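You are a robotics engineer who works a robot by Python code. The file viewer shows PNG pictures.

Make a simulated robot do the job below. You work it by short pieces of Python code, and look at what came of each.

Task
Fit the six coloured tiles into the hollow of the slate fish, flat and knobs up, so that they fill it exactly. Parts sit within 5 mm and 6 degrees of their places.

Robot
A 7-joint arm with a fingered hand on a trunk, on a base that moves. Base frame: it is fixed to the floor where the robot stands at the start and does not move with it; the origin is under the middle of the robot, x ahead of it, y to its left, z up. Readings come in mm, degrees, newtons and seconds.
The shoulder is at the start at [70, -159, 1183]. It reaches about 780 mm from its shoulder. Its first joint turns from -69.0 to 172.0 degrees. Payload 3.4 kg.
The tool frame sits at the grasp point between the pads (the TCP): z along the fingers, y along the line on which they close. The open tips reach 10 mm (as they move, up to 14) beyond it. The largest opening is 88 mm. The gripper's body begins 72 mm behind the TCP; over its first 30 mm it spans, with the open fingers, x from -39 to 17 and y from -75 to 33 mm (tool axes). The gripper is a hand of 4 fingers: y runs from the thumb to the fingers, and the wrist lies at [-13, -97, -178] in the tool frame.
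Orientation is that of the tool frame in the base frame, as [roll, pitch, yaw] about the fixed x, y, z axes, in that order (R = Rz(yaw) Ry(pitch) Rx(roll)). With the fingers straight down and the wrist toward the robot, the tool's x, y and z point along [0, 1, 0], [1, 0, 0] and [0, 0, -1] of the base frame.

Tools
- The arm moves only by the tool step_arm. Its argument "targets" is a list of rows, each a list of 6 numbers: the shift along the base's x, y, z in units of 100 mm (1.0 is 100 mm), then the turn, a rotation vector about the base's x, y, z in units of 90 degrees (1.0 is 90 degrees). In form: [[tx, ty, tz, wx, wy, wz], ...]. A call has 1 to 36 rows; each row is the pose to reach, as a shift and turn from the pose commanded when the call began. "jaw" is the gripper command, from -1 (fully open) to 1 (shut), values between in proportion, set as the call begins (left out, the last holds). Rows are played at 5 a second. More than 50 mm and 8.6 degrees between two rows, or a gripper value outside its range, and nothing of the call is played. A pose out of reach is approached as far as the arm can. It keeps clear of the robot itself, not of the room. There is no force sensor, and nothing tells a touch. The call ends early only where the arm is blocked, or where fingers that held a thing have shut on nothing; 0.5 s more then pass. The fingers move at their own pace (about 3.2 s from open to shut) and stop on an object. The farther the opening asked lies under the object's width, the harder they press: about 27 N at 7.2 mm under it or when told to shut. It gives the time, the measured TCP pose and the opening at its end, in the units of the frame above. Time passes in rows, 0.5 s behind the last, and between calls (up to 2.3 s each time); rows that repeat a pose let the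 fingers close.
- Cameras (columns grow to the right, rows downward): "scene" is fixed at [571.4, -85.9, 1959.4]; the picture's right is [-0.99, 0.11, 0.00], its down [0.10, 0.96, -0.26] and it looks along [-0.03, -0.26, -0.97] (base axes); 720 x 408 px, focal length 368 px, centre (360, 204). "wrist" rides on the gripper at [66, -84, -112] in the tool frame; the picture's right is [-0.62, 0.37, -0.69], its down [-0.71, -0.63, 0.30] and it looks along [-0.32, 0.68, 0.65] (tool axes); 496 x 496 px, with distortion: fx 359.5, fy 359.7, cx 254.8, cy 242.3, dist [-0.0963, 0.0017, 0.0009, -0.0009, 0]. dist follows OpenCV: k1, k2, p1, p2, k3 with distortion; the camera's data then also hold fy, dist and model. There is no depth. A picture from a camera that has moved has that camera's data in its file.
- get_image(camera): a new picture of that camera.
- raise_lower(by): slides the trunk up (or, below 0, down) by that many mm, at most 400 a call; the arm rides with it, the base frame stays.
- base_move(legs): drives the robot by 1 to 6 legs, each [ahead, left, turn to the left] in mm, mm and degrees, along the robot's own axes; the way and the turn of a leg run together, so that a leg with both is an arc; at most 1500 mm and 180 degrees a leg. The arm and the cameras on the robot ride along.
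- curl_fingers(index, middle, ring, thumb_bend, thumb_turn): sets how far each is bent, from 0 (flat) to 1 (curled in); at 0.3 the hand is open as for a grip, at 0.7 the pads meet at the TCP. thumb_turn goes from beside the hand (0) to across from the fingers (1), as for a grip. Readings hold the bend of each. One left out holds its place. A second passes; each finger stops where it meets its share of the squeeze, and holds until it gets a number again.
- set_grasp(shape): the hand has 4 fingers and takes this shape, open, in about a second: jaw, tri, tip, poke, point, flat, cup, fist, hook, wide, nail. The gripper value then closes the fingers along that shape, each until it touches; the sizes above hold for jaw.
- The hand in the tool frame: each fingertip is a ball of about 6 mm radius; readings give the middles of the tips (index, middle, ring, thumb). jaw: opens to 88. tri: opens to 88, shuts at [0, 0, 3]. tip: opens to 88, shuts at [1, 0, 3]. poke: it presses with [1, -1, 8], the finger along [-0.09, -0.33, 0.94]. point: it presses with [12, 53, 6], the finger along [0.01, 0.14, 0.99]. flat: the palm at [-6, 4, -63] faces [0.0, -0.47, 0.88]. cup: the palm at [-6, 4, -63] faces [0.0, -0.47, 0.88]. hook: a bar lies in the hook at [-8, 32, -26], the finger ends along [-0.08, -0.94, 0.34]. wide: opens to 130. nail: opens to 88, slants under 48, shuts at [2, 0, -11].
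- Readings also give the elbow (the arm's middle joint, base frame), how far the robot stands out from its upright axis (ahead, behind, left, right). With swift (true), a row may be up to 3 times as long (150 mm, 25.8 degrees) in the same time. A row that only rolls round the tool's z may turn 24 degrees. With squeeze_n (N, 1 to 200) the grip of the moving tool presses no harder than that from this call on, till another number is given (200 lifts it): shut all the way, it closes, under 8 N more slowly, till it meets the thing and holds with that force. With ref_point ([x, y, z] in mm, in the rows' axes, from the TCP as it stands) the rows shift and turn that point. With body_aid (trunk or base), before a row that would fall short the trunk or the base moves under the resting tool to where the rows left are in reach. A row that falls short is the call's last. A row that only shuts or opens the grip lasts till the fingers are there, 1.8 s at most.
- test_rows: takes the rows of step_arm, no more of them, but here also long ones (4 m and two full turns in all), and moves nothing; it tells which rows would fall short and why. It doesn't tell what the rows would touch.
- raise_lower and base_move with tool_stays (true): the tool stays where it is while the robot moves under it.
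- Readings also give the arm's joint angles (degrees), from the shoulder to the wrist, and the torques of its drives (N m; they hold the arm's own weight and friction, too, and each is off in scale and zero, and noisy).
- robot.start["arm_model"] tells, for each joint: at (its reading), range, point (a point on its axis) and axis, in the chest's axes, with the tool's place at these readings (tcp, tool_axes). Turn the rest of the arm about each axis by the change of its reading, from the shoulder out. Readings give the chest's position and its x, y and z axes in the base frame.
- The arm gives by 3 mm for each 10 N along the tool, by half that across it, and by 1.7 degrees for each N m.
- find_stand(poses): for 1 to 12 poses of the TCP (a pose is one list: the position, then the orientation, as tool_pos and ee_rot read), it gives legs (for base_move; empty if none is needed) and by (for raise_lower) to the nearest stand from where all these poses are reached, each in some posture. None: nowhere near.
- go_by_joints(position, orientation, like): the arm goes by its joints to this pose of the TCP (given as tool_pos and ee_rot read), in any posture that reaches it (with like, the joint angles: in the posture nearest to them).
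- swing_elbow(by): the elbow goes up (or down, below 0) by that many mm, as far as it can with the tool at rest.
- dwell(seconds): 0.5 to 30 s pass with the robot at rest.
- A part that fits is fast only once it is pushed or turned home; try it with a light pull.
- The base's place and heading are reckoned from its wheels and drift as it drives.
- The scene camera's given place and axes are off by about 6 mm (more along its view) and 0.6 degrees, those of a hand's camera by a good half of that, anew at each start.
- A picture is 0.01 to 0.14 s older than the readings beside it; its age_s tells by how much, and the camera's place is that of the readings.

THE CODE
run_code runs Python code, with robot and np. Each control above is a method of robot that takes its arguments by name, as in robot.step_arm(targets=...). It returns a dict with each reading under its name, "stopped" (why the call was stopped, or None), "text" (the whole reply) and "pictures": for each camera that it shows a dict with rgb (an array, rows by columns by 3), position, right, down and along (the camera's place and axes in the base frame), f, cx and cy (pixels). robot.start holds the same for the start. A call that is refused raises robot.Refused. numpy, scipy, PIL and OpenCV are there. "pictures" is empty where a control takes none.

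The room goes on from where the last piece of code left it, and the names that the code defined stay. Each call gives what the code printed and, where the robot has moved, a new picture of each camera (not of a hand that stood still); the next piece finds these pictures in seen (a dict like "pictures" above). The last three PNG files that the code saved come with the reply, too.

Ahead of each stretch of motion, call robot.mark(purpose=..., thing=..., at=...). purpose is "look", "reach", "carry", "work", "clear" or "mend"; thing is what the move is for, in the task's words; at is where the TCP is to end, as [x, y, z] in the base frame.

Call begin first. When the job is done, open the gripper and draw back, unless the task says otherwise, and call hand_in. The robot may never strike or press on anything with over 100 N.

Request:
begin()

```text
The code runs in /workdir/runs/start0.
time_s: 0.0
tool_pos: [327.0, -518.7, 1140.4]
ee_rot: [180.0, -0.2, 90.0]
gripper_width: 87.6
shape: jaw
bend: [0.3, 0.3, 0.3, 0.3, 0.97]
fingertips: [[5.2, 48.9, 1.3], [-9.1, 50.4, 2.7], [-22.6, 49.9, -0.6], [0.0, -50.3, 1.1]]
joint angles: [150.9, 110.4, 76.7, 95.7, -97.3, -100.0, -14.4]
joint torques: [1.67, -9.91, 4.56, 1.69, 0.28, 0.42, 0.03]
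elbow: [40.2, -429.8, 1117.2]
trunk travel left (down, up): [-806.0, 34.0]
robot x, y, heading: [1.4, -4.1, 0.2]
stands out: [391.0, 225.0, 222.0, 575.0]
chest position: [-0.1, -3.1, 1184.2]
chest axes: [[1.0, 0.0, 0.0002], [0.0, 1.0, 0.0021], [-0.0002, -0.0021, 1.0]]
at 0 s; pictures: scene, wrist
```

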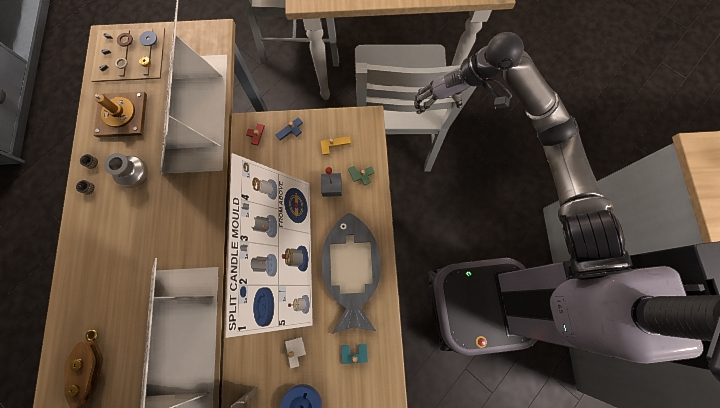

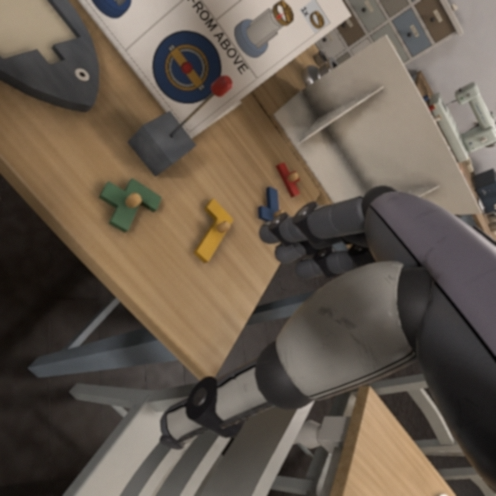

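```python
import cv2, json
from PIL import Image
s=robot.start
print(s.keys())
for k,v in s.items():
    if k not in('pictures','text'): print(k,v)
for c,p in s['pictures'].items():
    print(c,{k:v for k,v in p.items() if k!='rgb'})
im=s['pictures']['scene']['rgb']
def crop(im,x0,y0,x1,y1,sc,name):
    c=cv2.resize(im[y0:y1,x0:x1],None,fx=sc,fy=sc,interpolation=cv2.INTER_CUBIC)
    Image.fromarray(c).save(name)
crop(im,230,100,400,210,6,'a.png')
crop(im,270,200,400,380,6,'b.png')
crop(s['pictures']['wrist']['rgb'],0,0,330,300,3,'c.png')
```

```text
dict_keys(['stopped', 'text', 'time_s', 'tool_pos', 'ee_rot', 'gripper_width', 'shape', 'bend', 'fingertips', 'joint angles', 'joint torques', 'elbow', 'trunk travel left (down, up)', 'robot x, y, heading', 'stands out', 'chest position', 'chest axes', 'pictures', 'arm_model'])
stopped None
time_s 0.0
tool_pos [327.0, -518.7, 1140.4]
ee_rot [180.0, -0.2, 90.0]
gripper_width 87.6
shape jaw
bend [0.3, 0.3, 0.3, 0.3, 0.97]
fingertips [[5.2, 48.9, 1.3], [-9.1, 50.4, 2.7], [-22.6, 49.9, -0.6], [0.0, -50.3, 1.1]]
joint angles [150.9, 110.4, 76.7, 95.7, -97.3, -100.0, -14.4]
joint torques [1.67, -9.91, 4.56, 1.69, 0.28, 0.42, 0.03]
elbow [40.2, -429.8, 1117.2]
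trunk travel left (down, up) [-806.0, 34.0]
robot x, y, heading [1.4, -4.1, 0.2]
stands out [391.0, 225.0, 222.0, 575.0]
chest position [-0.1, -3.1, 1184.2]
chest axes [[1.0, 0.0, 0.0002], [0.0, 1.0, 0.0021], [-0.0002, -0.0021, 1.0]]
arm_model {'at': [150.91, 110.38, 76.72, 95.74, -97.3, -99.96, -14.37], 'range': [[-66.0, 170.0], [-23.0, 147.0], [-147.0, 147.0], [2.0, 144.0], [-164.0, 164.0], [-115.0, 115.0], [-172.0, 172.0]], 'point': [[70.3, -89.7, 0.4], [70.3, -156.3, 0.6], [56.1, -235.0, -24.8], [41.3, -428.4, -64.4], [99.9, -478.6, -4.3], [230.7, -526.7, 137.4], [263.8, -526.8, 93.5]], 'axis': [[0.0, -1.0, 0.0021], [0.8737, -0.001, -0.4864], [-0.1694, -0.938, -0.3023], [-0.7457, -0.0786, 0.6616], [0.6581, -0.242, 0.713], [-0.198, -0.9692, -0.1462], [0.6017, -0.0025, -0.7987]], 'slides': [False, False, False, False, False, False, False], 'tcp': [327.6, -514.7, -40.5], 'tool_axes': [[-0.0002, 1.0, -0.0032], [1.0, 0.0002, -0.0002], [-0.0002, -0.0032, -1.0]]}
scene {'position': array([ 571.4,  -85.9, 1959.4]), 'right': array([-0.9943,  0.1069,  0.    ]), 'down': array([ 0.1033,  0.961 , -0.2566]), 'along': array([-0.0274, -0.2551, -0.9665]), 'f': 367.5, 'cx': 360.0, 'cy': 204.0, 'age_s': 0.033}
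wrist {'position': array([ 241.5, -454.1, 1251.4]), 'right': array([ 0.3674, -0.6208,  0.6925]), 'down': array([-0.6302, -0.7138, -0.3055]), 'along': array([ 0.684 , -0.3242, -0.6534]), 'f': 359.5, 'cx': 254.8, 'cy': 242.3, 'fy': 359.7, 'dist': array([-0.0963,  0.0017,  0.0009, -0.0009,  0.    ]), 'model': 'radial', 'age_s': 0.037}
at 0 s; pictures: a.png, b.png, c.png
```

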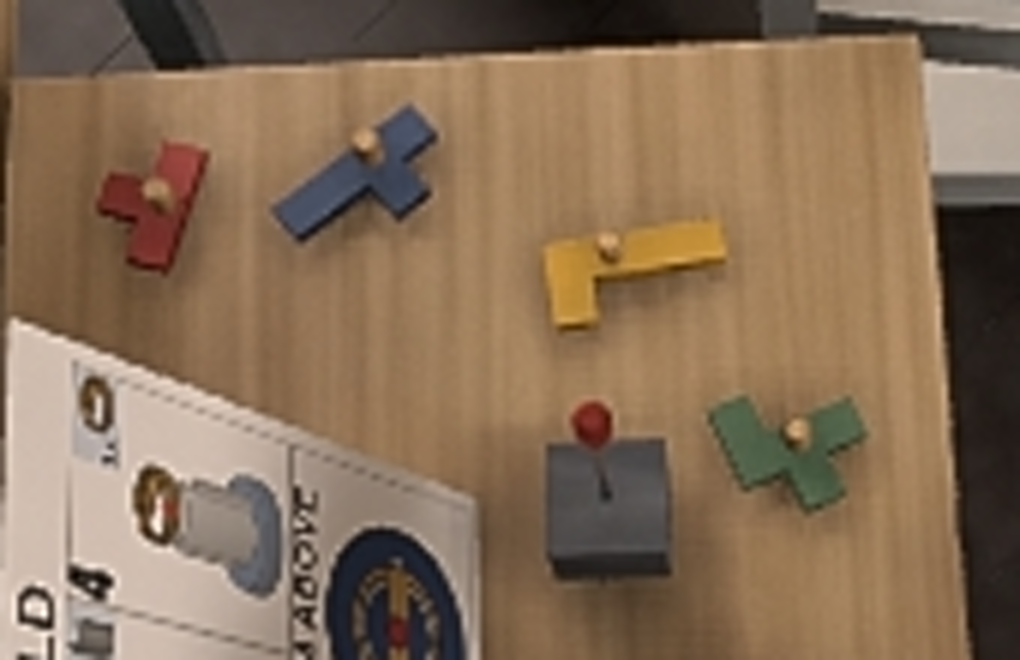

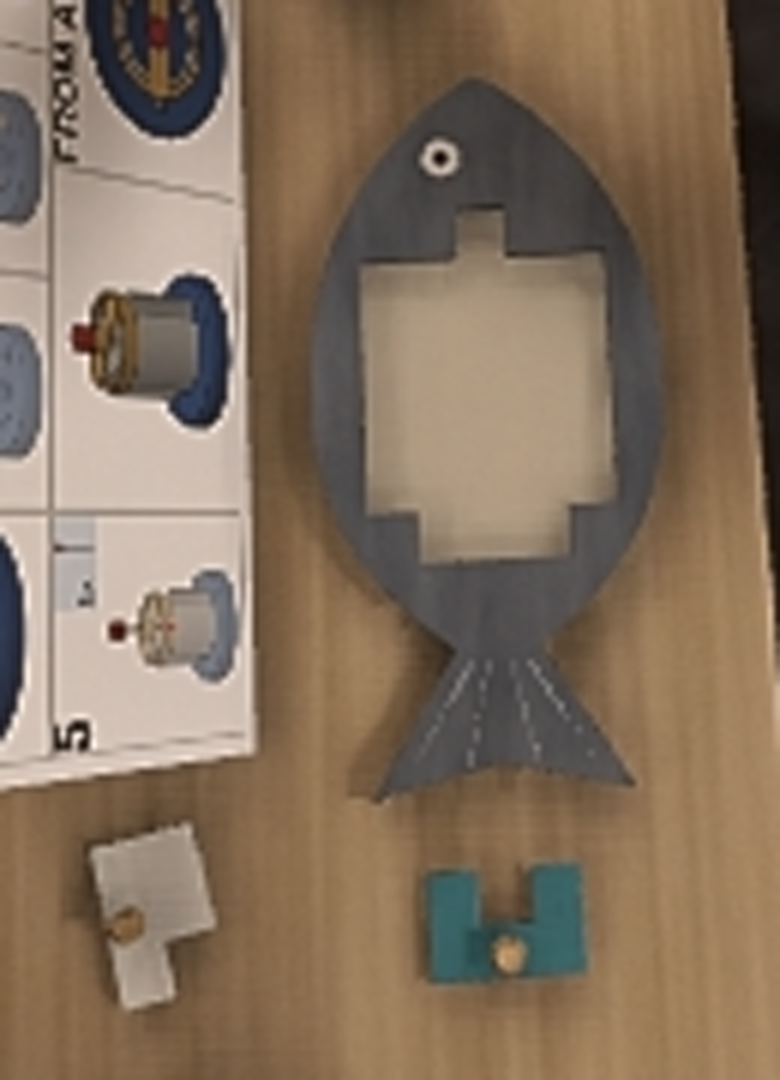

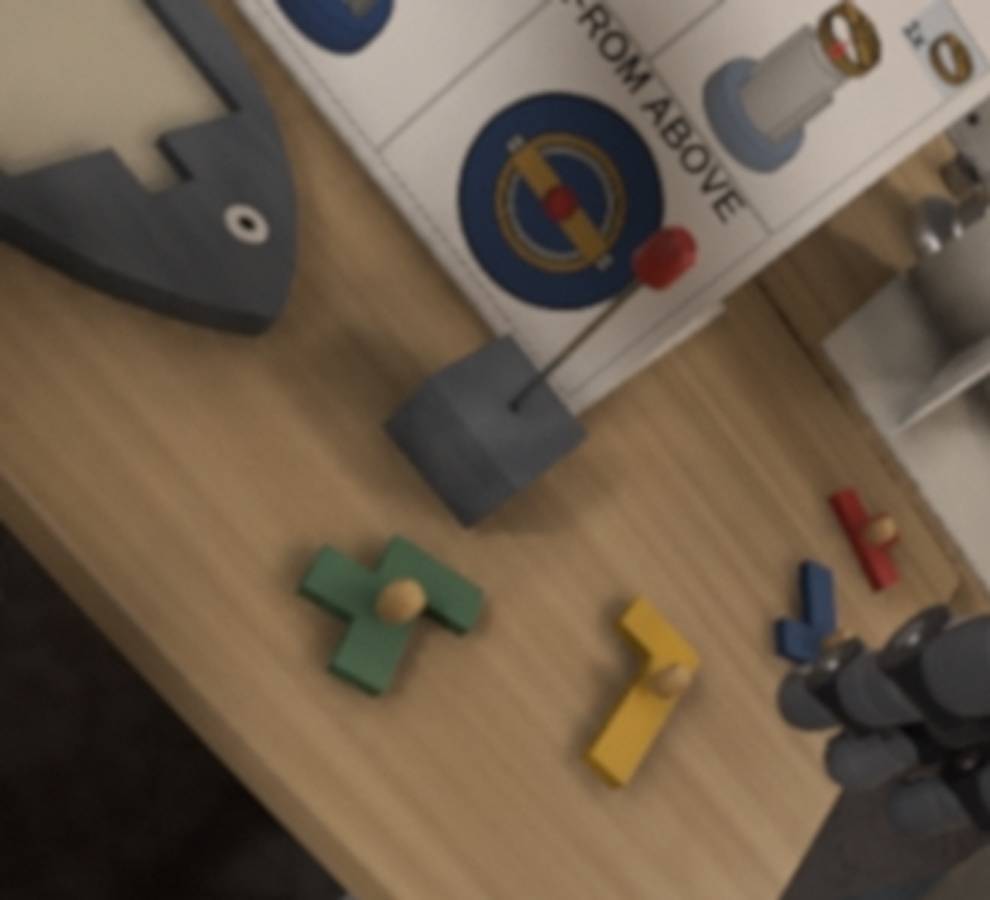

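```python
from scipy.spatial.transform import Rotation as Rot
from scipy.optimize import least_squares
def camR(p): return np.stack([p['right'],p['down'],p['along']],1)
def camK(p): return np.array([[p['f'],0,p['cx']],[0,p.get('fy',p['f']),p['cy']],[0,0,1.]])
def ray(p,uv):
    uv=np.array(uv,float).reshape(-1,1,2)
    n=cv2.undistortPoints(uv,camK(p),np.array(p.get('dist',np.zeros(5)),float)).reshape(-1,2)
    d=np.c_[n,np.ones(len(n))]@camR(p).T
    return d/np.linalg.norm(d,axis=1,keepdims=True)
def proj(p,X):
    X=np.array(X,float).reshape(-1,3)
    c=(X-p['position'])@camR(p)
    x=c[:,0]/c[:,2];y=c[:,1]/c[:,2]
    k1,k2,p1,p2,k3=p.get('dist',np.zeros(5))
    r2=x*x+y*y; g=1+k1*r2+k2*r2*r2+k3*r2**3
    xd=x*g+2*p1*x*y+p2*(r2+2*x*x); yd=y*g+p1*(r2+2*y*y)+2*p2*x*y
    return np.c_[p['f']*xd+p['cx'],p.get('fy',p['f'])*yd+p['cy']]
def onz(p,uv,z):
    d=ray(p,uv); t=(z-p['position'][2])/d[:,2]
    return p['position']+d*t[:,None]
def tri(obs):
    A=np.zeros((3,3));b=np.zeros(3)
    for p,uv in obs:
        d=ray(p,uv)[0];M=np.eye(3)-np.outer(d,d);A+=M;b+=M@p['position']
    X=np.linalg.solve(A,b)
    return X,[np.round(proj(p,X)[0]-uv,1) for p,uv in obs]
S0=s['pictures']['scene'];W0=s['pictures']['wrist']
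def A(u,v): return np.array([230+(u+.5)/6-.5,100+(v+.5)/6-.5])
def B(u,v): return np.array([270+(u+.5)/6-.5,200+(v+.5)/6-.5])
def C(u,v): return np.array([(u+.5)/3-.5,(v+.5)/3-.5])
np.set_printoptions(precision=2,suppress=True,linewidth=150)
for n,a,b in [('eye',B(440,158),C(246,223)),('gknob',A(797,430),C(401,600)),('yknob',A(609,245),C(671,680)),('rknob',A(156,192),C(881,529)),('pin',A(592,423),C(665,257)),('pinbase',A(606,493),C(515,407)),
 ('notch',B(506,256),C(111,149)),('notch2',B(456,209),C(191,180)),('corner',B(360,264),C(242,111)),('table',A(918,37),C(365,1150)),('ycorner',A(723,220),C(622,784))]:
    print(n,*tri([(S0,a),(W0,b)]))
```

```text
eye [ 597.48 -307.01  877.72] [array([0.5, 0.7]), array([2.1, 0.7])]
gknob [ 520.29 -469.92  880.08] [array([0.7, 1.4]), array([4. , 1.3])]
yknob [ 609.59 -586.76  874.52] [array([0.3, 1.4]), array([2.6, 1.3])]
rknob [ 848.72 -644.04  875.64] [array([0.2, 1. ]), array([1.5, 0.8])]
pin [ 619.43 -435.65 1016.25] [array([0.4, 1.1]), array([2.7, 1.3])]
pinbase [ 621.11 -439.33  904.62] [array([0.5, 1.1]), array([2.5, 1. ])]
notch [ 569.99 -255.47  875.77] [array([0.4, 0.5]), array([1.7, 0.5])]
notch2 [ 591.84 -280.63  876.21] [array([0.6, 0.7]), array([2.4, 0.8])]
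corner [ 642.34 -259.23  876.28] [array([0.4, 0.5]), array([1.3, 0.5])]
table [ 399.66 -675.85  798.15] [array([ 8.4, 15.8]), array([46.1,  5.1])]
ycorner [ 547.66 -599.03  866.51] [array([0.2, 1.2]), array([2.5, 1.2])]
at 0 s; pictures: none, as the robot has not moved
```

```python
def ortho(p,x0,x1,y0,y1,z,sc,grid=None):
    # image: up = +x, right = -y  (as seen by the robot from above)
    xs=np.arange(x1,x0,-1/sc); ys=np.arange(y1,y0,-1/sc)
    X,Y=np.meshgrid(xs,ys,indexing='ij')
    P=np.c_[X.ravel(),Y.ravel(),np.full(X.size,z)]
    uv=proj(p,P).astype(np.float32)
    c=(P-p['position'])@camR(p)
    bad=(c[:,2]<=0)|(np.hypot(c[:,0],c[:,1])>1.4*c[:,2]); uv[bad]=-10
    o=cv2.remap(p['rgb'],uv[:,0].reshape(X.shape),uv[:,1].reshape(X.shape),cv2.INTER_CUBIC)
    if grid:
        for x in np.arange(np.ceil(x0/grid)*grid,x1,grid):
            r=int((x1-x)*sc); cv2.line(o,(0,r),(12,r),(255,255,255),1); cv2.putText(o,str(int(x)),(14,r+4),0,0.4,(255,255,255),1)
            for y in np.arange(np.ceil(y0/grid)*grid,y1,grid):
                cv2.circle(o,(int((y1-y)*sc),r),1,(255,255,255),-1)
        for y in np.arange(np.ceil(y0/grid)*grid,y1,grid):
            r=int((y1-y)*sc); cv2.line(o,(r,0),(r,12),(255,255,255),1); cv2.putText(o,str(int(y)),(r-15,24),0,0.4,(255,255,255),1)
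    return o
Image.fromarray(ortho(S0,400,950,-750,250,866,1.5,50)).save('a.png')
Image.fromarray(ortho(W0,400,950,-750,-100,866,1.5,50)).save('b.png')
```

```text
at 0 s; pictures: a.png, b.png
```

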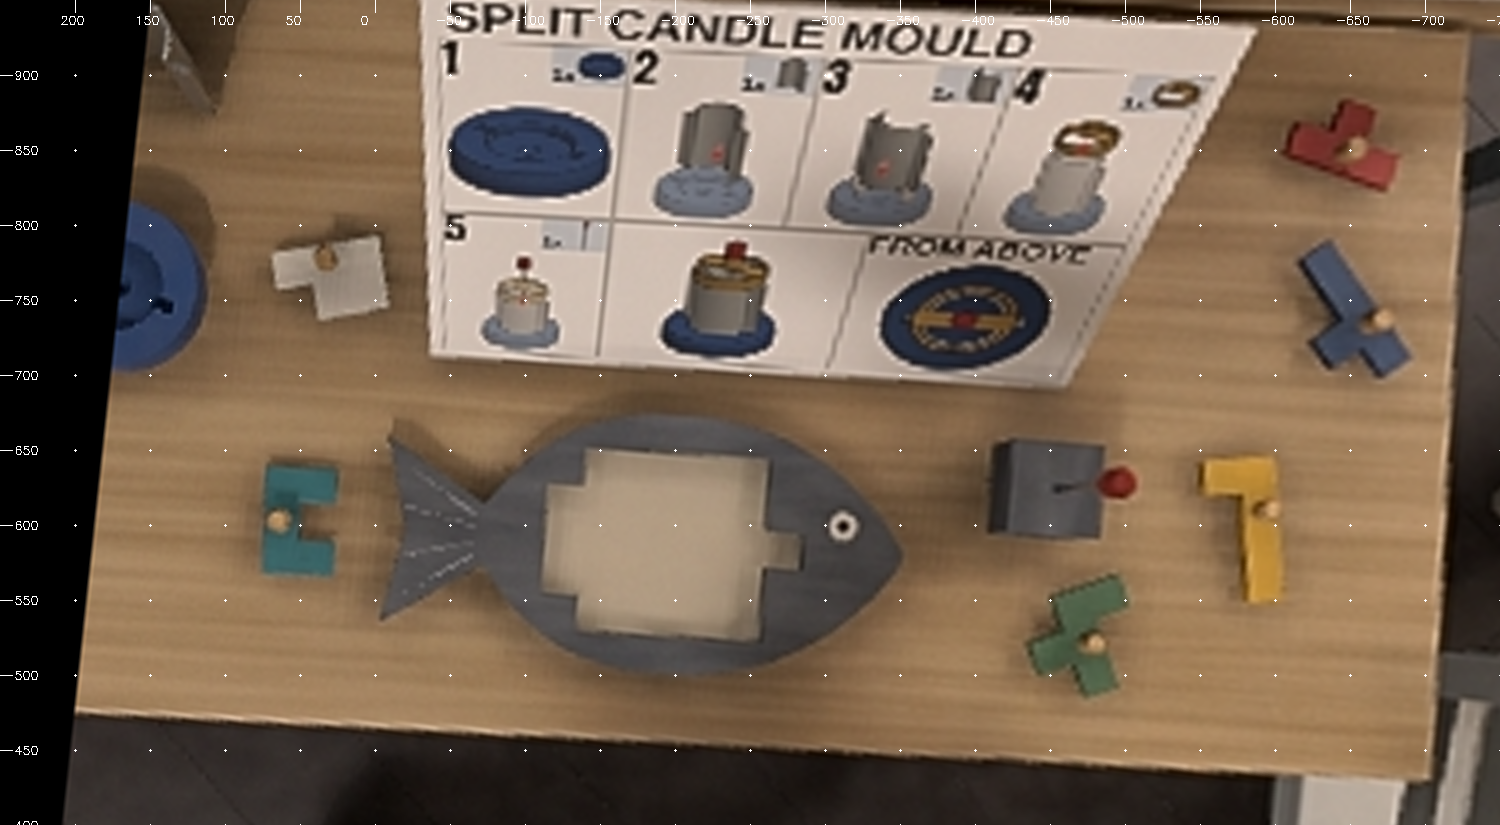

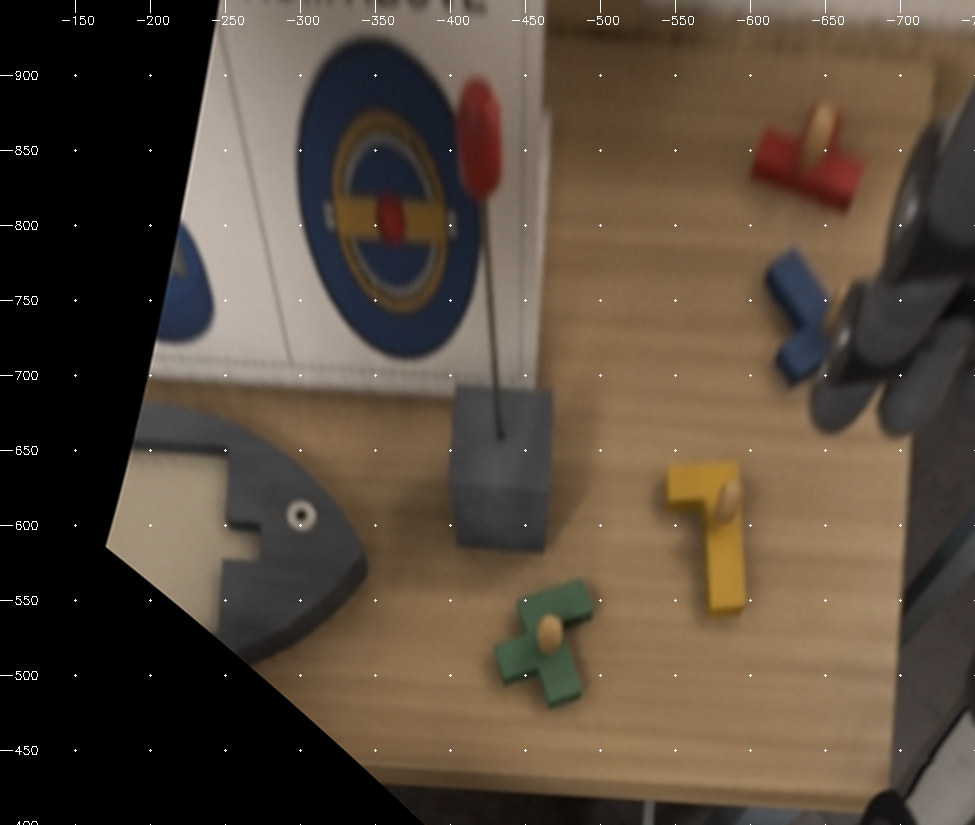

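```python
T={'yellow':[(-2,0),(-1,0),(0,0),(1,0),(1,1)],
'blue':[(-1,0),(0,0),(1,0),(2,0),(0,1)],
'red':[(0,-1),(0,0),(0,1),(1,0)],
'green':[(-1,0),(0,0),(1,0),(1,-1),(0,1)],
'teal':[(-1,0),(0,0),(1,0),(-1,-1),(1,-1)],
'white':[(0,1),(0,0),(0,-1),(-1,0),(-1,-1)]}
pose0={'yellow':[609,-589,3],'blue':[735,-660,35],'red':[845,-645,-17],'green':[521,-471,20],'teal':[603,62,-2],'white':[776,32,10]}
H=[(i,j) for i in range(-2,3) for j in range(-2,3)]+[(0,-3),(-1,3),(0,3),(1,3)]
def rc(c,k):
    for _ in range(k%4): c=[(-j,i) for i,j in c]
    return c
sols=[]
def solve(free,left,cur):
    if not left: sols.append(dict(cur));return
    c=min(free)
    for n in left:
        for k in range(4):
            cs=rc(T[n],k);m=min(cs);o=(c[0]-m[0],c[1]-m[1])
            pl={(i+o[0],j+o[1]) for i,j in cs}
            if pl<=free: solve(free-pl,[l for l in left if l!=n],cur+[(n,(o,k))])
solve(set(H),list(T),[])
for so in sols:
    print(so)
    g={}
    for n,(o,k) in so.items():
        for i,j in rc(T[n],k): g[(i+o[0],j+o[1])]=n[0].upper() if (i,j)==(0,0) else n[0]
    for i in range(2,-3,-1): print(' '.join(g.get((i,j),'.') for j in range(3,-4,-1)))
    print({n:((k*90-3.5-pose0[n][2]+180)%360-180) for n,(o,k) in so.items()})
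crop(W0['rgb'],90,150,310,270,6,'c.png')
```

```text
{'blue': ((0, -2), 2), 'yellow': ((-2, 0), 3), 'white': ((0, 1), 0), 'teal': ((0, 3), 0), 'green': ((1, -1), 0), 'red': ((2, 1), 2)}
. r R r g g .
t t r g G b .
T w W w g B b
t t w w y b .
. y y Y y b .
{'blue': 141.5, 'yellow': -96.5, 'white': -13.5, 'teal': -1.5, 'green': -23.5, 'red': -166.5}
at 0 s; pictures: c.png
```

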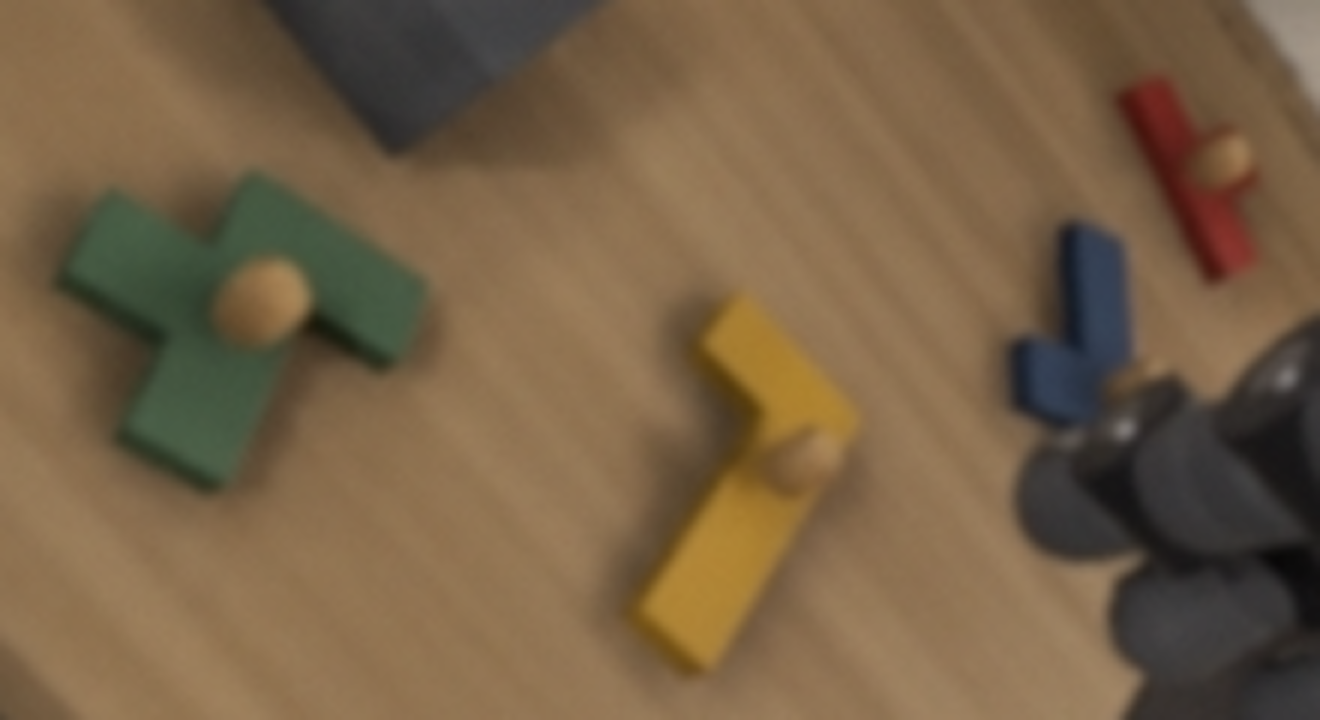

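```python
crop(im,370,0,720,408,3,'a.png')
crop(W0['rgb'],0,170,496,496,2.5,'b.png')
crop(im,130,0,400,408,3,'c.png')
print('card top right',tri([(S0,np.array([231.5,153.])),(W0,np.array([351,16.]))]))
print('card bot right',tri([(S0,np.array([309,183.])),(W0,np.array([186,137.]))]))
for z in (150,250,350): print(z,onz(S0,[[428,272],[437,335],[470,355],[470,262]],z))
print(onz(W0,[[33,372],[120,297],[72,392]],0))
def Rtool(phi): return Rot.from_euler('xyz',[180,0,90+phi],degrees=True).as_matrix()
def P(x,y,z,phi): return [x,y,z,180,0,(90+phi+180)%360-180]
for ps in ([P(845,-645,880,100),P(637,-170,890,-66)],[P(845,-645,880,-70),P(637,-170,890,123)],
  [P(845,-645,880,-70),P(637,-170,890,123),P(776,32,880,30),P(603,62,880,20),P(735,-660,880,-45),P(585,-245,890,96),P(521,-471,880,0)]):
    r=robot.find_stand(poses=ps);print(r['text'])
```

```text
card top right (array([ 845.88, -467.54, 1123.87]), [array([0. , 0.2]), array([0.3, 0.2])])
card bot right (array([ 690.11, -454.55,  863.63]), [array([0.7, 1.6]), array([3.2, 1.3])])
150 [[ 228.31 -188.51  150.  ]
 [ 231.22  101.99  150.  ]
 [  94.43  204.02  150.  ]
 [  16.7  -214.26  150.  ]]
250 [[ 247.27 -182.84  250.  ]
 [ 250.02   91.6   250.  ]
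 [ 120.79  188.    250.  ]
 [  47.36 -207.16  250.  ]]
350 [[ 266.23 -177.17  350.  ]
 [ 268.82   81.22  350.  ]
 [ 147.15  171.98  350.  ]
 [  78.01 -200.07  350.  ]]
[[ 452.42 -650.64    0.  ]
 [ 821.63 -711.15    0.  ]
 [ 474.74 -784.58    0.  ]]
legs: [[375.0, -375.0, 0.0], [0.0, 0.0, 15.0]]
by: -100.0
legs: [[375.0, -150.0, 0.0]]
by: 0.0
legs: [[300.0, -150.0, 0.0], [0.0, 0.0, 15.0]]
by: 0.0
at 0 s; pictures: scene, wrist, a.png, b.png, c.png
```

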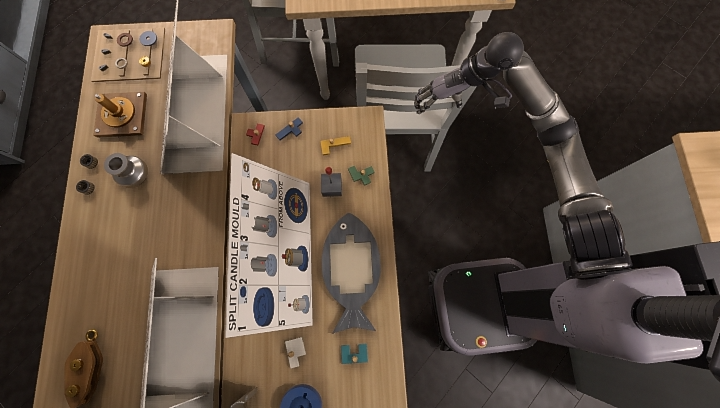

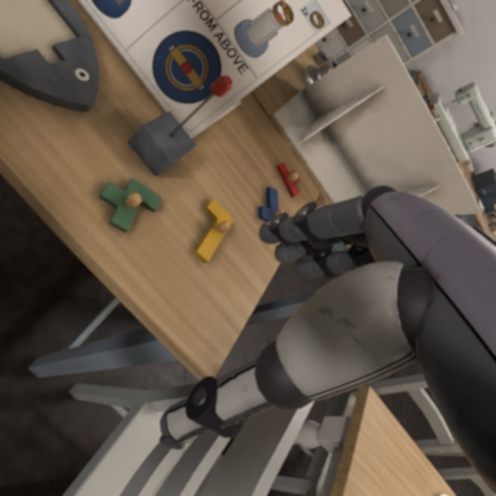

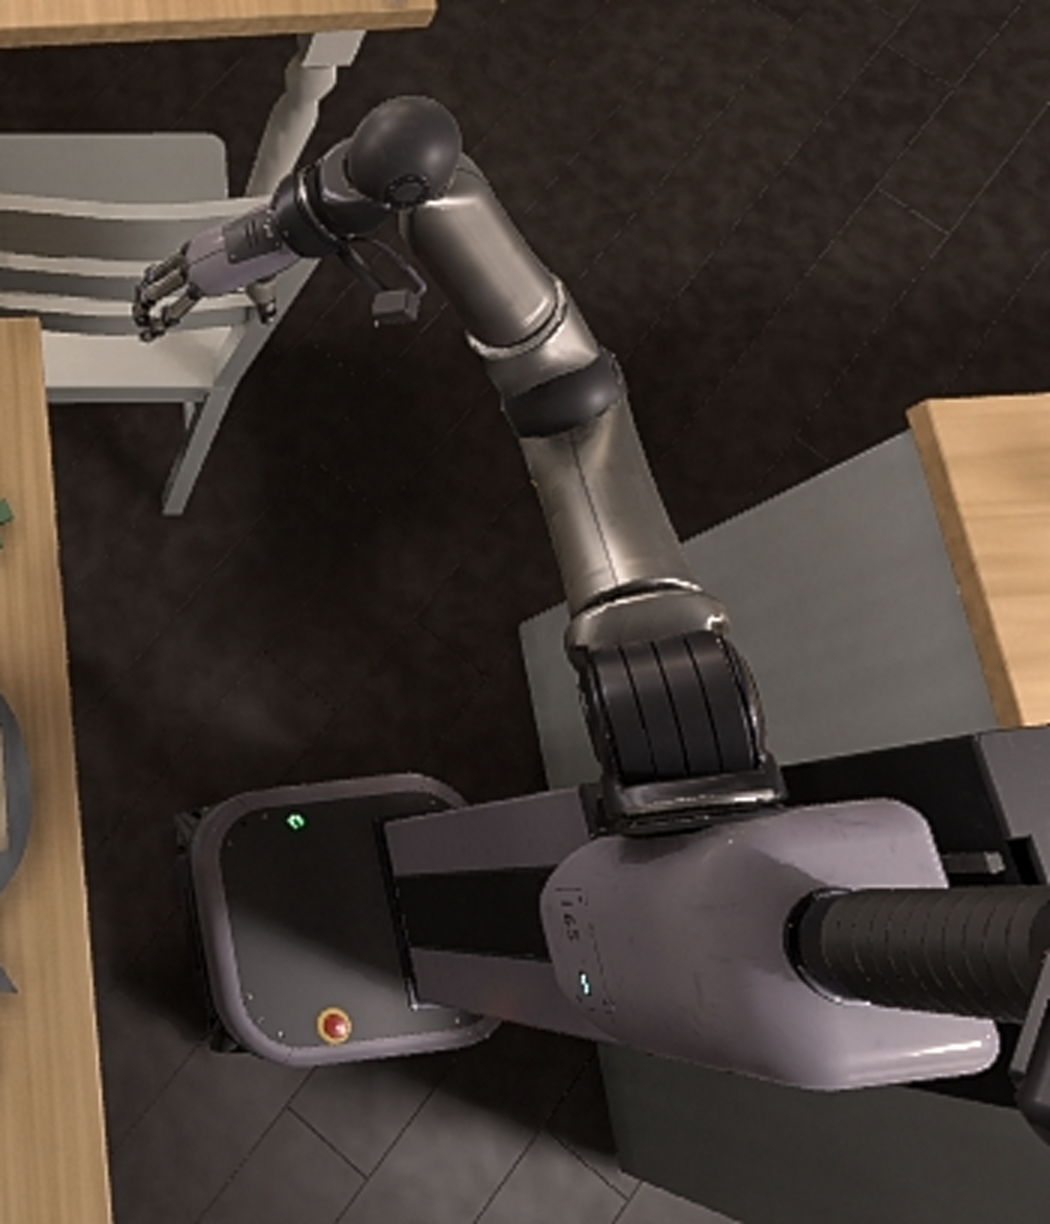

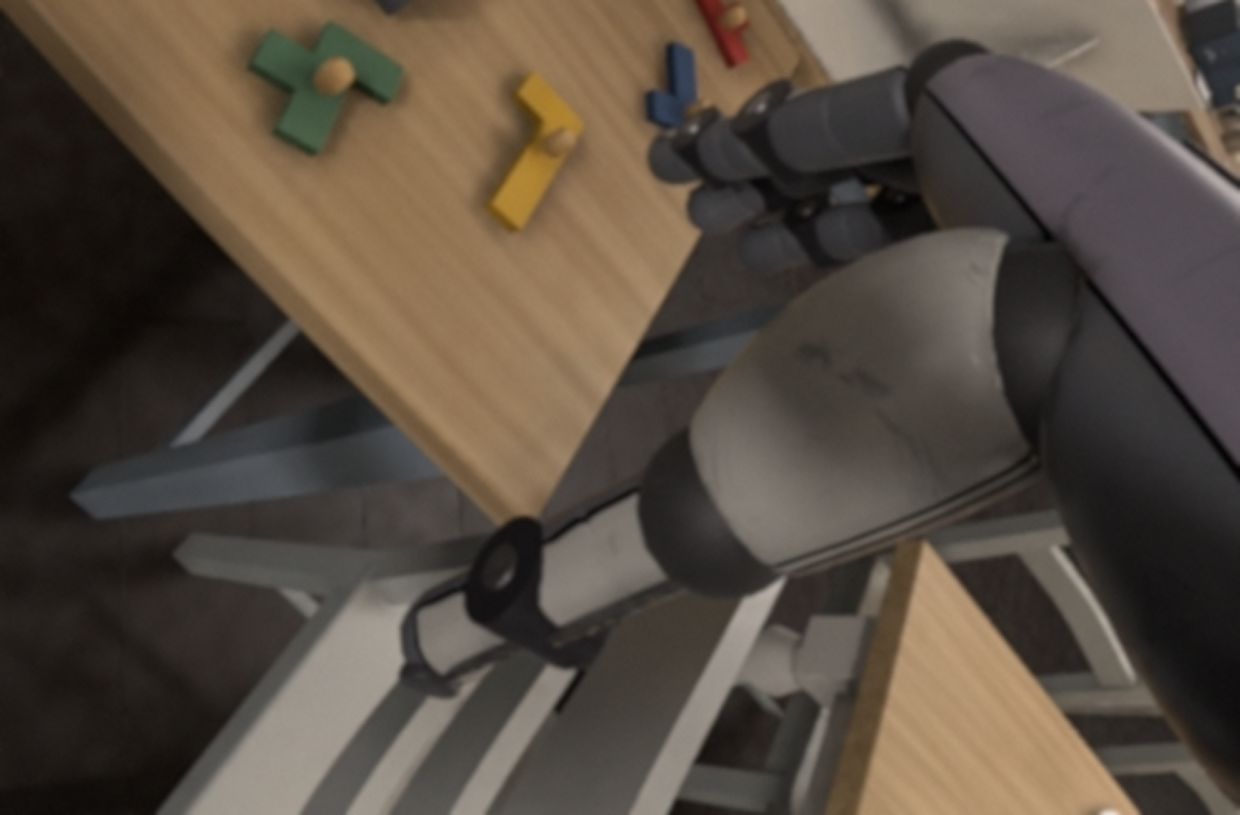

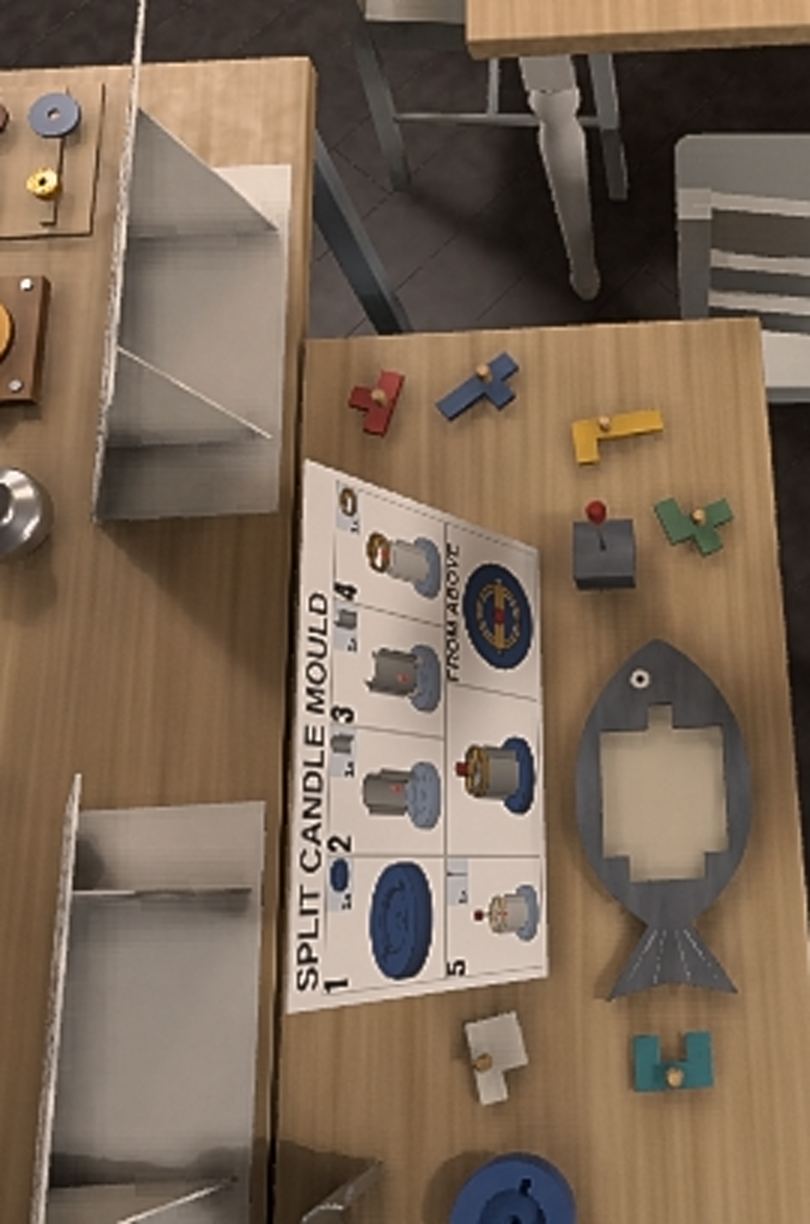

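```python
AM=s['arm_model'];q0=np.array(AM['at']);QR=np.array(AM['range']);PT=np.array(AM['point']);AX=np.array(AM['axis']);AX/=np.linalg.norm(AX,axis=1,keepdims=True)
TC=np.array(AM['tcp']);TA=np.array(AM['tool_axes']).T
def rodr(a,t):
    K=np.array([[0,-a[2],a[1]],[a[2],0,-a[0]],[-a[1],a[0],0]]);return np.eye(3)+np.sin(t)*K+(1-np.cos(t))*K@K
def fk(q,ch=(0,0,0,0)):
    R=rodr([0,0,1],np.radians(ch[3]));t=np.array(ch[:3],float);pts=[];axs=[]
    for i in range(7):
        pts.append(R@PT[i]+t);axs.append(R@AX[i])
        Ri=rodr(AX[i],np.radians(q[i]-q0[i]));t=t+R@(PT[i]-Ri@PT[i]);R=R@Ri
    return R@TC+t,R@TA,np.array(pts),np.array(axs)
def ik(pos,Rt,q,ch,elbz=None,it=60):
    q=np.array(q,float)
    for _ in range(it):
        p,R,pts,axs=fk(q,ch)
        e=np.r_[(pos-p)/200,Rot.from_matrix(Rt@R.T).as_rotvec()]
        J=np.r_[np.cross(axs,p-pts).T/200,axs.T]
        Ji=J.T@np.linalg.inv(J@J.T+1e-3*np.eye(6));dq=Ji@e
        if elbz is not None:
            n=np.linalg.svd(J)[2][-1]
            g=np.r_[np.cross(axs[:3],pts[3]-pts[:3])[:,2],0,0,0,0]@n
            dq+=n*np.clip((elbz-pts[3][2])*g/(g*g+200),-.15,.15)
        m=np.abs(dq).max()
        if m>.3:dq*=.3/m
        q+=np.degrees(dq)
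        if m<1e-4:break
    return q,np.linalg.norm(e[:3])*200,pts
def segd(a,b,X):
    t=np.clip((X-a)@(b-a)/((b-a)@(b-a)),0,1);return np.linalg.norm(X-(a+t[:,None]*(b-a)),axis=1).min()
PIN=np.array([[620,-437,z] for z in np.linspace(900,1020,10)])
c0=np.array([690,-455,857.]);cu=np.array([156,-11,268.]);cv_=np.array([22,424,0.])
CARD=np.array([c0+a*cu+b*cv_ for a in np.linspace(0,1,25) for b in np.linspace(0,1,35)])
def clear(q,ch):
    p,R,pts,_=fk(q,ch)
    caps=[(pts[1],pts[3],55),(pts[3],pts[5],48),(pts[5],p+R@[-10,-20,-85],42),(p+R@[66,-84,-112],p+R@[66,-100,-130],25),(p+R@[-10,25,-55],p+R@[-10,25,-20],25)]
    return [min(segd(a,b,O)-r for a,b,r in caps)-ro for O,ro in((PIN,10),(CARD,3))]
def path(q,ch,wps,elbz):
    p,R,_,_=fk(q,ch);cur=np.r_[p,np.degrees(np.arctan2(R[1,1],R[0,1]))]
    for w in wps:
        w=np.array(w,float)
        for a in np.linspace(0,1,8)[1:]:
            x=cur+(w-cur)*a;q,e,pts=ik(x[:3],Rtool(x[3]),q,ch,elbz)
        cur=w
        print(w,np.round(q),'err %.0f'%e,'marg %.0f'%min((q-QR[:,0]).min(),(QR[:,1]-q).min()),'elb',np.round(pts[3]),'clr',np.round(clear(q,ch)))
    return q
for ch in [(260,-170,1184,15),(280,-170,1184,0),(240,-200,1184,30)]:
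  for ez in (1180,):
    print(ch,ez)
    path(q0,ch,[(609,-589,880,60),(538,-200,890,-36),(735,-660,880,-40),(585,-245,890,101),(845,-645,880,-60),(637,-170,890,133),(521,-471,880,20),(610,-225,890,-3),(776,32,880,50),(603,62,880,40),(590,-125,890,40)],ez)
```

```text
(260, -170, 1184, 15) 1180
[ 609. -589.  880.   60.] [ 87. 120.  68.  90. -47. -62. -95.] err 0 marg 27 elb [ 323. -580. 1180.] clr [101. 110.]
[ 538. -200.  890.  -36.] [  93.   28.   53.  149. -123. -107.  177.] err 0 marg -5 elb [ 647. -342. 1180.] clr [122. 131.]
[ 735. -660.  880.  -40.] [  85.  107.   70.   93. -126.  -42.   64.] err 0 marg 38 elb [ 387. -583. 1180.] clr [100.  79.]
[ 585. -245.  890.  101.] [ 28.  90. 125. 134. -77. -45. -57.] err 0 marg 10 elb [ 465. -567. 1173.] clr [36. 96.]
[ 845. -645.  880.  -60.] [  98.   77.   52.   66. -117.  -52.   83.] err 0 marg 47 elb [ 520. -540. 1180.] clr [98. 55.]
[ 637. -170.  890.  133.] [ 92.  58.  65. 111. -57. -57. -83.] err 0 marg 33 elb [ 591. -475. 1180.] clr [72. 46.]
[ 521. -471.  880.   20.] [ 88. 156.  59. 138. -94. -33. -31.] err 0 marg -9 elb [ 168. -500. 1180.] clr [ 45. 121.]
[ 610. -225.  890.   -3.] [  96.   63.   48.  151. -157.  -86.  118.] err 0 marg -7 elb [ 571. -497. 1180.] clr [85. 56.]
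[776.  32. 880.  50.] [  92.   21.   64.   87. -118.  -36.   51.] err 0 marg 44 elb [ 650. -307. 1180.] clr [142.  -5.]
[603.  62. 880.  40.] [  92.   10.   64.  114. -140.  -65.   97.] err 0 marg 24 elb [ 645. -254. 1180.] clr [173. 110.]
[ 590. -125.  890.   40.] [  94.   53.   54.  146. -157.  -64.   89.] err 0 marg -2 elb [ 604. -456. 1180.] clr [86. 78.]
(280, -170, 1184, 0) 1180
[ 609. -589.  880.   60.] [ 84. 103.  71.  93. -48. -59. -90.] err 0 marg 44 elb [ 315. -605. 1180.] clr [101. 110.]
[ 538. -200.  890.  -36.] [  92.   12.   58.  144. -120. -107.  172.] err 0 marg -0 elb [ 630. -359. 1180.] clr [113. 131.]
[ 735. -660.  880.  -40.] [ 126.   88.   30.   94. -128.  -44.   69.] err 0 marg 36 elb [ 386. -605. 1180.] clr [100.  79.]
[ 585. -245.  890.  101.] [ 94.  67.  60. 131. -76. -42. -53.] err 0 marg 13 elb [ 483. -574. 1180.] clr [35. 96.]
[ 845. -645.  880.  -60.] [  94.   58.   57.   65. -116.  -53.   85.] err 0 marg 48 elb [ 519. -551. 1180.] clr [103.  55.]
[ 637. -170.  890.  133.] [ 92.  37.  67. 106. -55. -57. -83.] err 0 marg 38 elb [ 589. -474. 1180.] clr [72. 46.]
[ 521. -471.  880.   20.] [  87.  135.   58.  141. -106.  -32.  -16.] err 0 marg 3 elb [ 168. -541. 1180.] clr [ 45. 121.]
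[ 610. -225.  890.   -3.] [  93.   42.   54.  146. -152.  -86.  119.] err 0 marg -2 elb [ 574. -497. 1180.] clr [84. 56.]
[776.  32. 880.  50.] [  92.   -0.   64.   78. -110.  -34.   45.] err 0 marg 23 elb [ 630. -301. 1180.] clr [144.  -5.]
[603.  62. 880.  40.] [  92.   -8.   66.  106. -137.  -62.   94.] err 0 marg 15 elb [ 624. -262. 1180.] clr [168. 110.]
[ 590. -125.  890.   40.] [  92.   33.   58.  141. -153.  -63.   88.] err 0 marg 3 elb [ 599. -458. 1180.] clr [87. 78.]
(240, -200, 1184, 30) 1180
[ 609. -589.  880.   60.] [ 88. 136.  66.  90. -47. -62. -95.] err 0 marg 11 elb [ 325. -576. 1180.] clr [101. 110.]
[ 538. -200.  890.  -36.] [  93.   41.   51.  150. -122. -107.  181.] err 0 marg -9 elb [ 659. -329. 1180.] clr [130. 131.]
[ 735. -660.  880.  -40.] [  87.  124.   67.   94. -127.  -42.   63.] err 0 marg 23 elb [ 387. -581. 1180.] clr [100.  79.]
[ 585. -245.  890.  101.] [ 84. 106.  67. 136. -78. -43. -57.] err 0 marg 8 elb [ 470. -566. 1180.] clr [36. 96.]
[ 845. -645.  880.  -60.] [  71.   95.   80.   69. -119.  -52.   84.] err 0 marg 45 elb [ 520. -544. 1180.] clr [100.  55.]
[ 637. -170.  890.  133.] [ 95.  75.  62. 114. -59. -56. -81.] err 0 marg 30 elb [ 597. -478. 1180.] clr [72. 46.]
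[ 521. -471.  880.   20.] [ 88. 173.  58. 139. -92. -34. -35.] err 0 marg -26 elb [ 169. -487. 1180.] clr [ 45. 121.]
[ 610. -225.  890.   -3.] [ 103.   78.   38.  153. -159.  -87.  119.] err 0 marg -9 elb [ 582. -495. 1180.] clr [82. 56.]
[776.  32. 880.  50.] [  92.   37.   64.   90. -121.  -37.   54.] err 0 marg 43 elb [ 660. -310. 1180.] clr [141.  -5.]
[603.  62. 880.  40.] [  92.   25.   64.  115. -141.  -67.   99.] err 0 marg 23 elb [ 656. -249. 1180.] clr [175. 110.]
[ 590. -125.  890.   40.] [  96.   67.   50.  148. -159.  -65.   91.] err 0 marg -4 elb [ 616. -452. 1180.] clr [85. 78.]
at 0 s; pictures: none, as the robot has not moved
```

```python
for ch in [(230,-205,1184,0)]:
  for ez in (1180,1100):
    print(ch,ez)
    path(q0,ch,[(609,-589,880,70),(538,-200,890,-26),(735,-660,880,-30),(585,-245,890,111),(845,-645,880,-55),(637,-170,890,138),(521,-471,880,30),(610,-225,890,7),(603,62,880,40),(590,-125,890,40),(776,32,880,20),(588,-170,890,7)],ez)
print(onz(S0,[[428,170]],0))
r=robot.find_stand(poses=[P(845,-645,880,-55),P(637,-170,890,138),P(776,32,880,20),P(521,-471,880,30)]);print(r['text'])
```

```text
(230, -205, 1184, 0) 1180
[ 609. -589.  880.   70.] [ 18.  91. 137.  88. -46. -60. -93.] err 0 marg 10 elb [ 324. -642. 1180.] clr [ 97. 109.]
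[ 538. -200.  890.  -26.] [  92.   14.   61.  136. -127. -102.  152.] err 0 marg 8 elb [ 578. -406. 1180.] clr [103. 127.]
[ 735. -660.  880.  -30.] [  98.   79.   58.   88. -123.  -40.   61.] err 0 marg 41 elb [ 378. -632. 1180.] clr [96. 92.]
[ 585. -245.  890.  111.] [ 92.  52.  65. 116. -63. -47. -66.] err 0 marg 28 elb [ 494. -565. 1180.] clr [ 34. 100.]
[ 845. -645.  880.  -55.] [  94.   45.   50.   52. -104.  -47.   79.] err 0 marg 50 elb [ 514. -545. 1180.] clr [101.  55.]
[ 637. -170.  890.  138.] [ 91.  24.  67.  87. -47. -63. -93.] err 0 marg 47 elb [ 567. -451. 1180.] clr [79. 42.]
[ 521. -471.  880.   30.] [  86.  118.   62.  139. -109.  -31.   -8.] err 0 marg 5 elb [ 192. -621. 1180.] clr [ 43. 121.]
[ 610. -225.  890.    7.] [  92.   40.   60.  136. -148.  -75.  105.] err 0 marg 8 elb [ 532. -520. 1180.] clr [92. 55.]
[603.  62. 880.  40.] [  92.  -13.   66.   91. -130.  -54.   84.] err 0 marg 10 elb [ 568. -275. 1180.] clr [168. 110.]
[ 590. -125.  890.   40.] [  92.   27.   63.  128. -145.  -58.   82.] err 0 marg 16 elb [ 561. -466. 1180.] clr [95. 78.]
[776.  32. 880.  20.] [  93.  -20.   54.   53. -103.  -42.   71.] err 0 marg 3 elb [ 556. -245. 1180.] clr [193.   7.]
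[ 588. -170.  890.    7.] [  92.   25.   62.  133. -144.  -82.  114.] err 0 marg 11 elb [ 565. -456. 1180.] clr [99. 77.]
(230, -205, 1184, 0) 1100
[ 609. -589.  880.   70.] [162. 108.  12.  88. -70. -76. -82.] err 0 marg 8 elb [ 302. -630. 1100.] clr [ 97. 109.]
[ 538. -200.  890.  -26.] [ 253.  158. -106.  136. -140. -115.  139.] err 0 marg -83 elb [ 557. -438. 1100.] clr [ 37. 127.]
[ 735. -660.  880.  -30.] [ 197.  108.  -25.   88. -132.  -55.   45.] err 0 marg -27 elb [ 354. -624. 1100.] clr [96. 92.]
[ 585. -245.  890.  111.] [241. 126. -79. 116. -79. -64. -59.] err 0 marg -71 elb [ 466. -572. 1100.] clr [ 19. 100.]
[ 845. -645.  880.  -55.] [ 242.  132.  -63.   52. -141.  -65.   66.] err 0 marg -72 elb [ 489. -552. 1100.] clr [80. 55.]
[ 637. -170.  890.  138.] [251. 153. -85.  87. -70. -79. -83.] err 0 marg -81 elb [ 548. -464. 1100.] clr [26. 42.]
[ 521. -471.  880.   30.] [ 294.   50. -136.  139. -109.  -49.  -18.] err 0 marg -124 elb [ 159. -589. 1100.] clr [ 43. 121.]
[ 610. -225.  890.    7.] [ 428.   45. -276.  136. -154.  -84.   88.] err 0 marg -258 elb [ 500. -541. 1100.] clr [75. 55.]
[603.  62. 880.  40.] [ 433.   -7. -279.   91. -142.  -67.   69.] err 0 marg -263 elb [ 561. -300. 1100.] clr [105. 110.]
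[ 590. -125.  890.   40.] [ 431.   33. -278.  128. -147.  -68.   65.] err 0 marg -261 elb [ 536. -489. 1100.] clr [55. 78.]
[776.  32. 880.  20.] [ 431.  -13. -269.   53. -138.  -60.   57.] err 0 marg -261 elb [ 552. -269. 1100.] clr [133.   7.]
[ 588. -170.  890.    7.] [ 432.   31. -281.  133. -152.  -91.   98.] err 0 marg -262 elb [ 540. -482. 1100.] clr [57. 77.]
[[ 112.21 -759.77   -0.  ]]
legs: [[375.0, -150.0, 0.0]]
by: 0.0
at 0 s; pictures: scene, wrist
```

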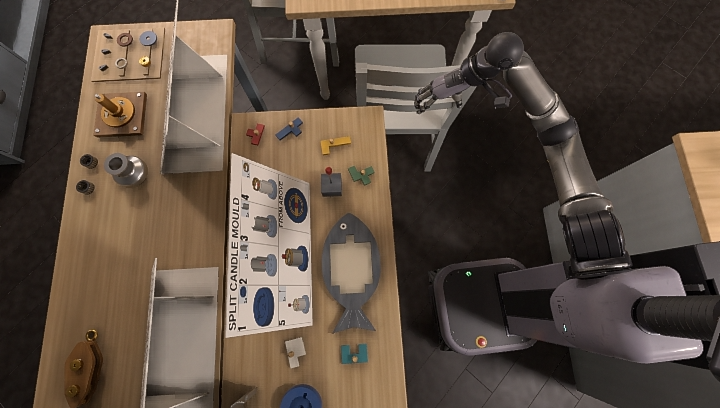

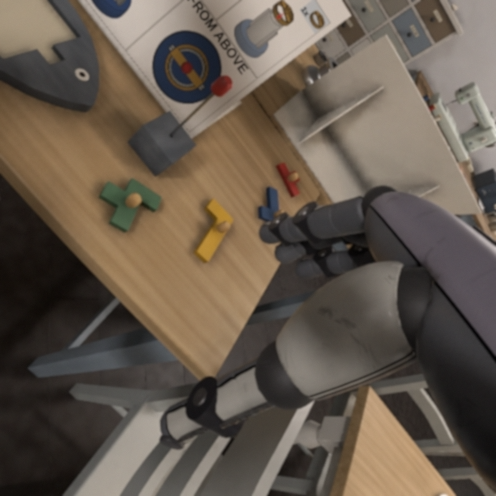

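```python
robot.mark(purpose='reach',thing='yellow tile',at=[609,-589,880])
r=robot.base_move(legs=[[234,-198,0]]);print(r['text'])
last=r
```

```text
time_s: 2.5
tool_pos: [563.1, -720.2, 1139.7]
ee_rot: [180.0, -0.3, 89.9]
gripper_width: 87.7
shape: jaw
bend: [0.3, 0.3, 0.3, 0.3, 0.97]
fingertips: [[5.2, 48.9, 1.3], [-9.1, 50.4, 2.7], [-22.6, 49.9, -0.6], [0.0, -50.3, 1.1]]
joint angles: [150.9, 110.4, 76.7, 95.7, -97.3, -99.9, -14.4]
joint torques: [1.65, -9.87, 4.62, 1.82, 0.28, 0.4, 0.06]
elbow: [277.1, -630.8, 1118.6]
trunk travel left (down, up): [-806.0, 34.0]
robot x, y, heading: [235.4, -197.0, -0.2]
stands out: [391.0, 256.0, 262.0, 576.0]
chest position: [236.3, -202.2, 1182.2]
chest axes: [[1.0, -0.0013, -0.0001], [0.0013, 1.0, 0.0026], [0.0001, -0.0026, 1.0]]
at 2 s; pictures: scene, wrist
```

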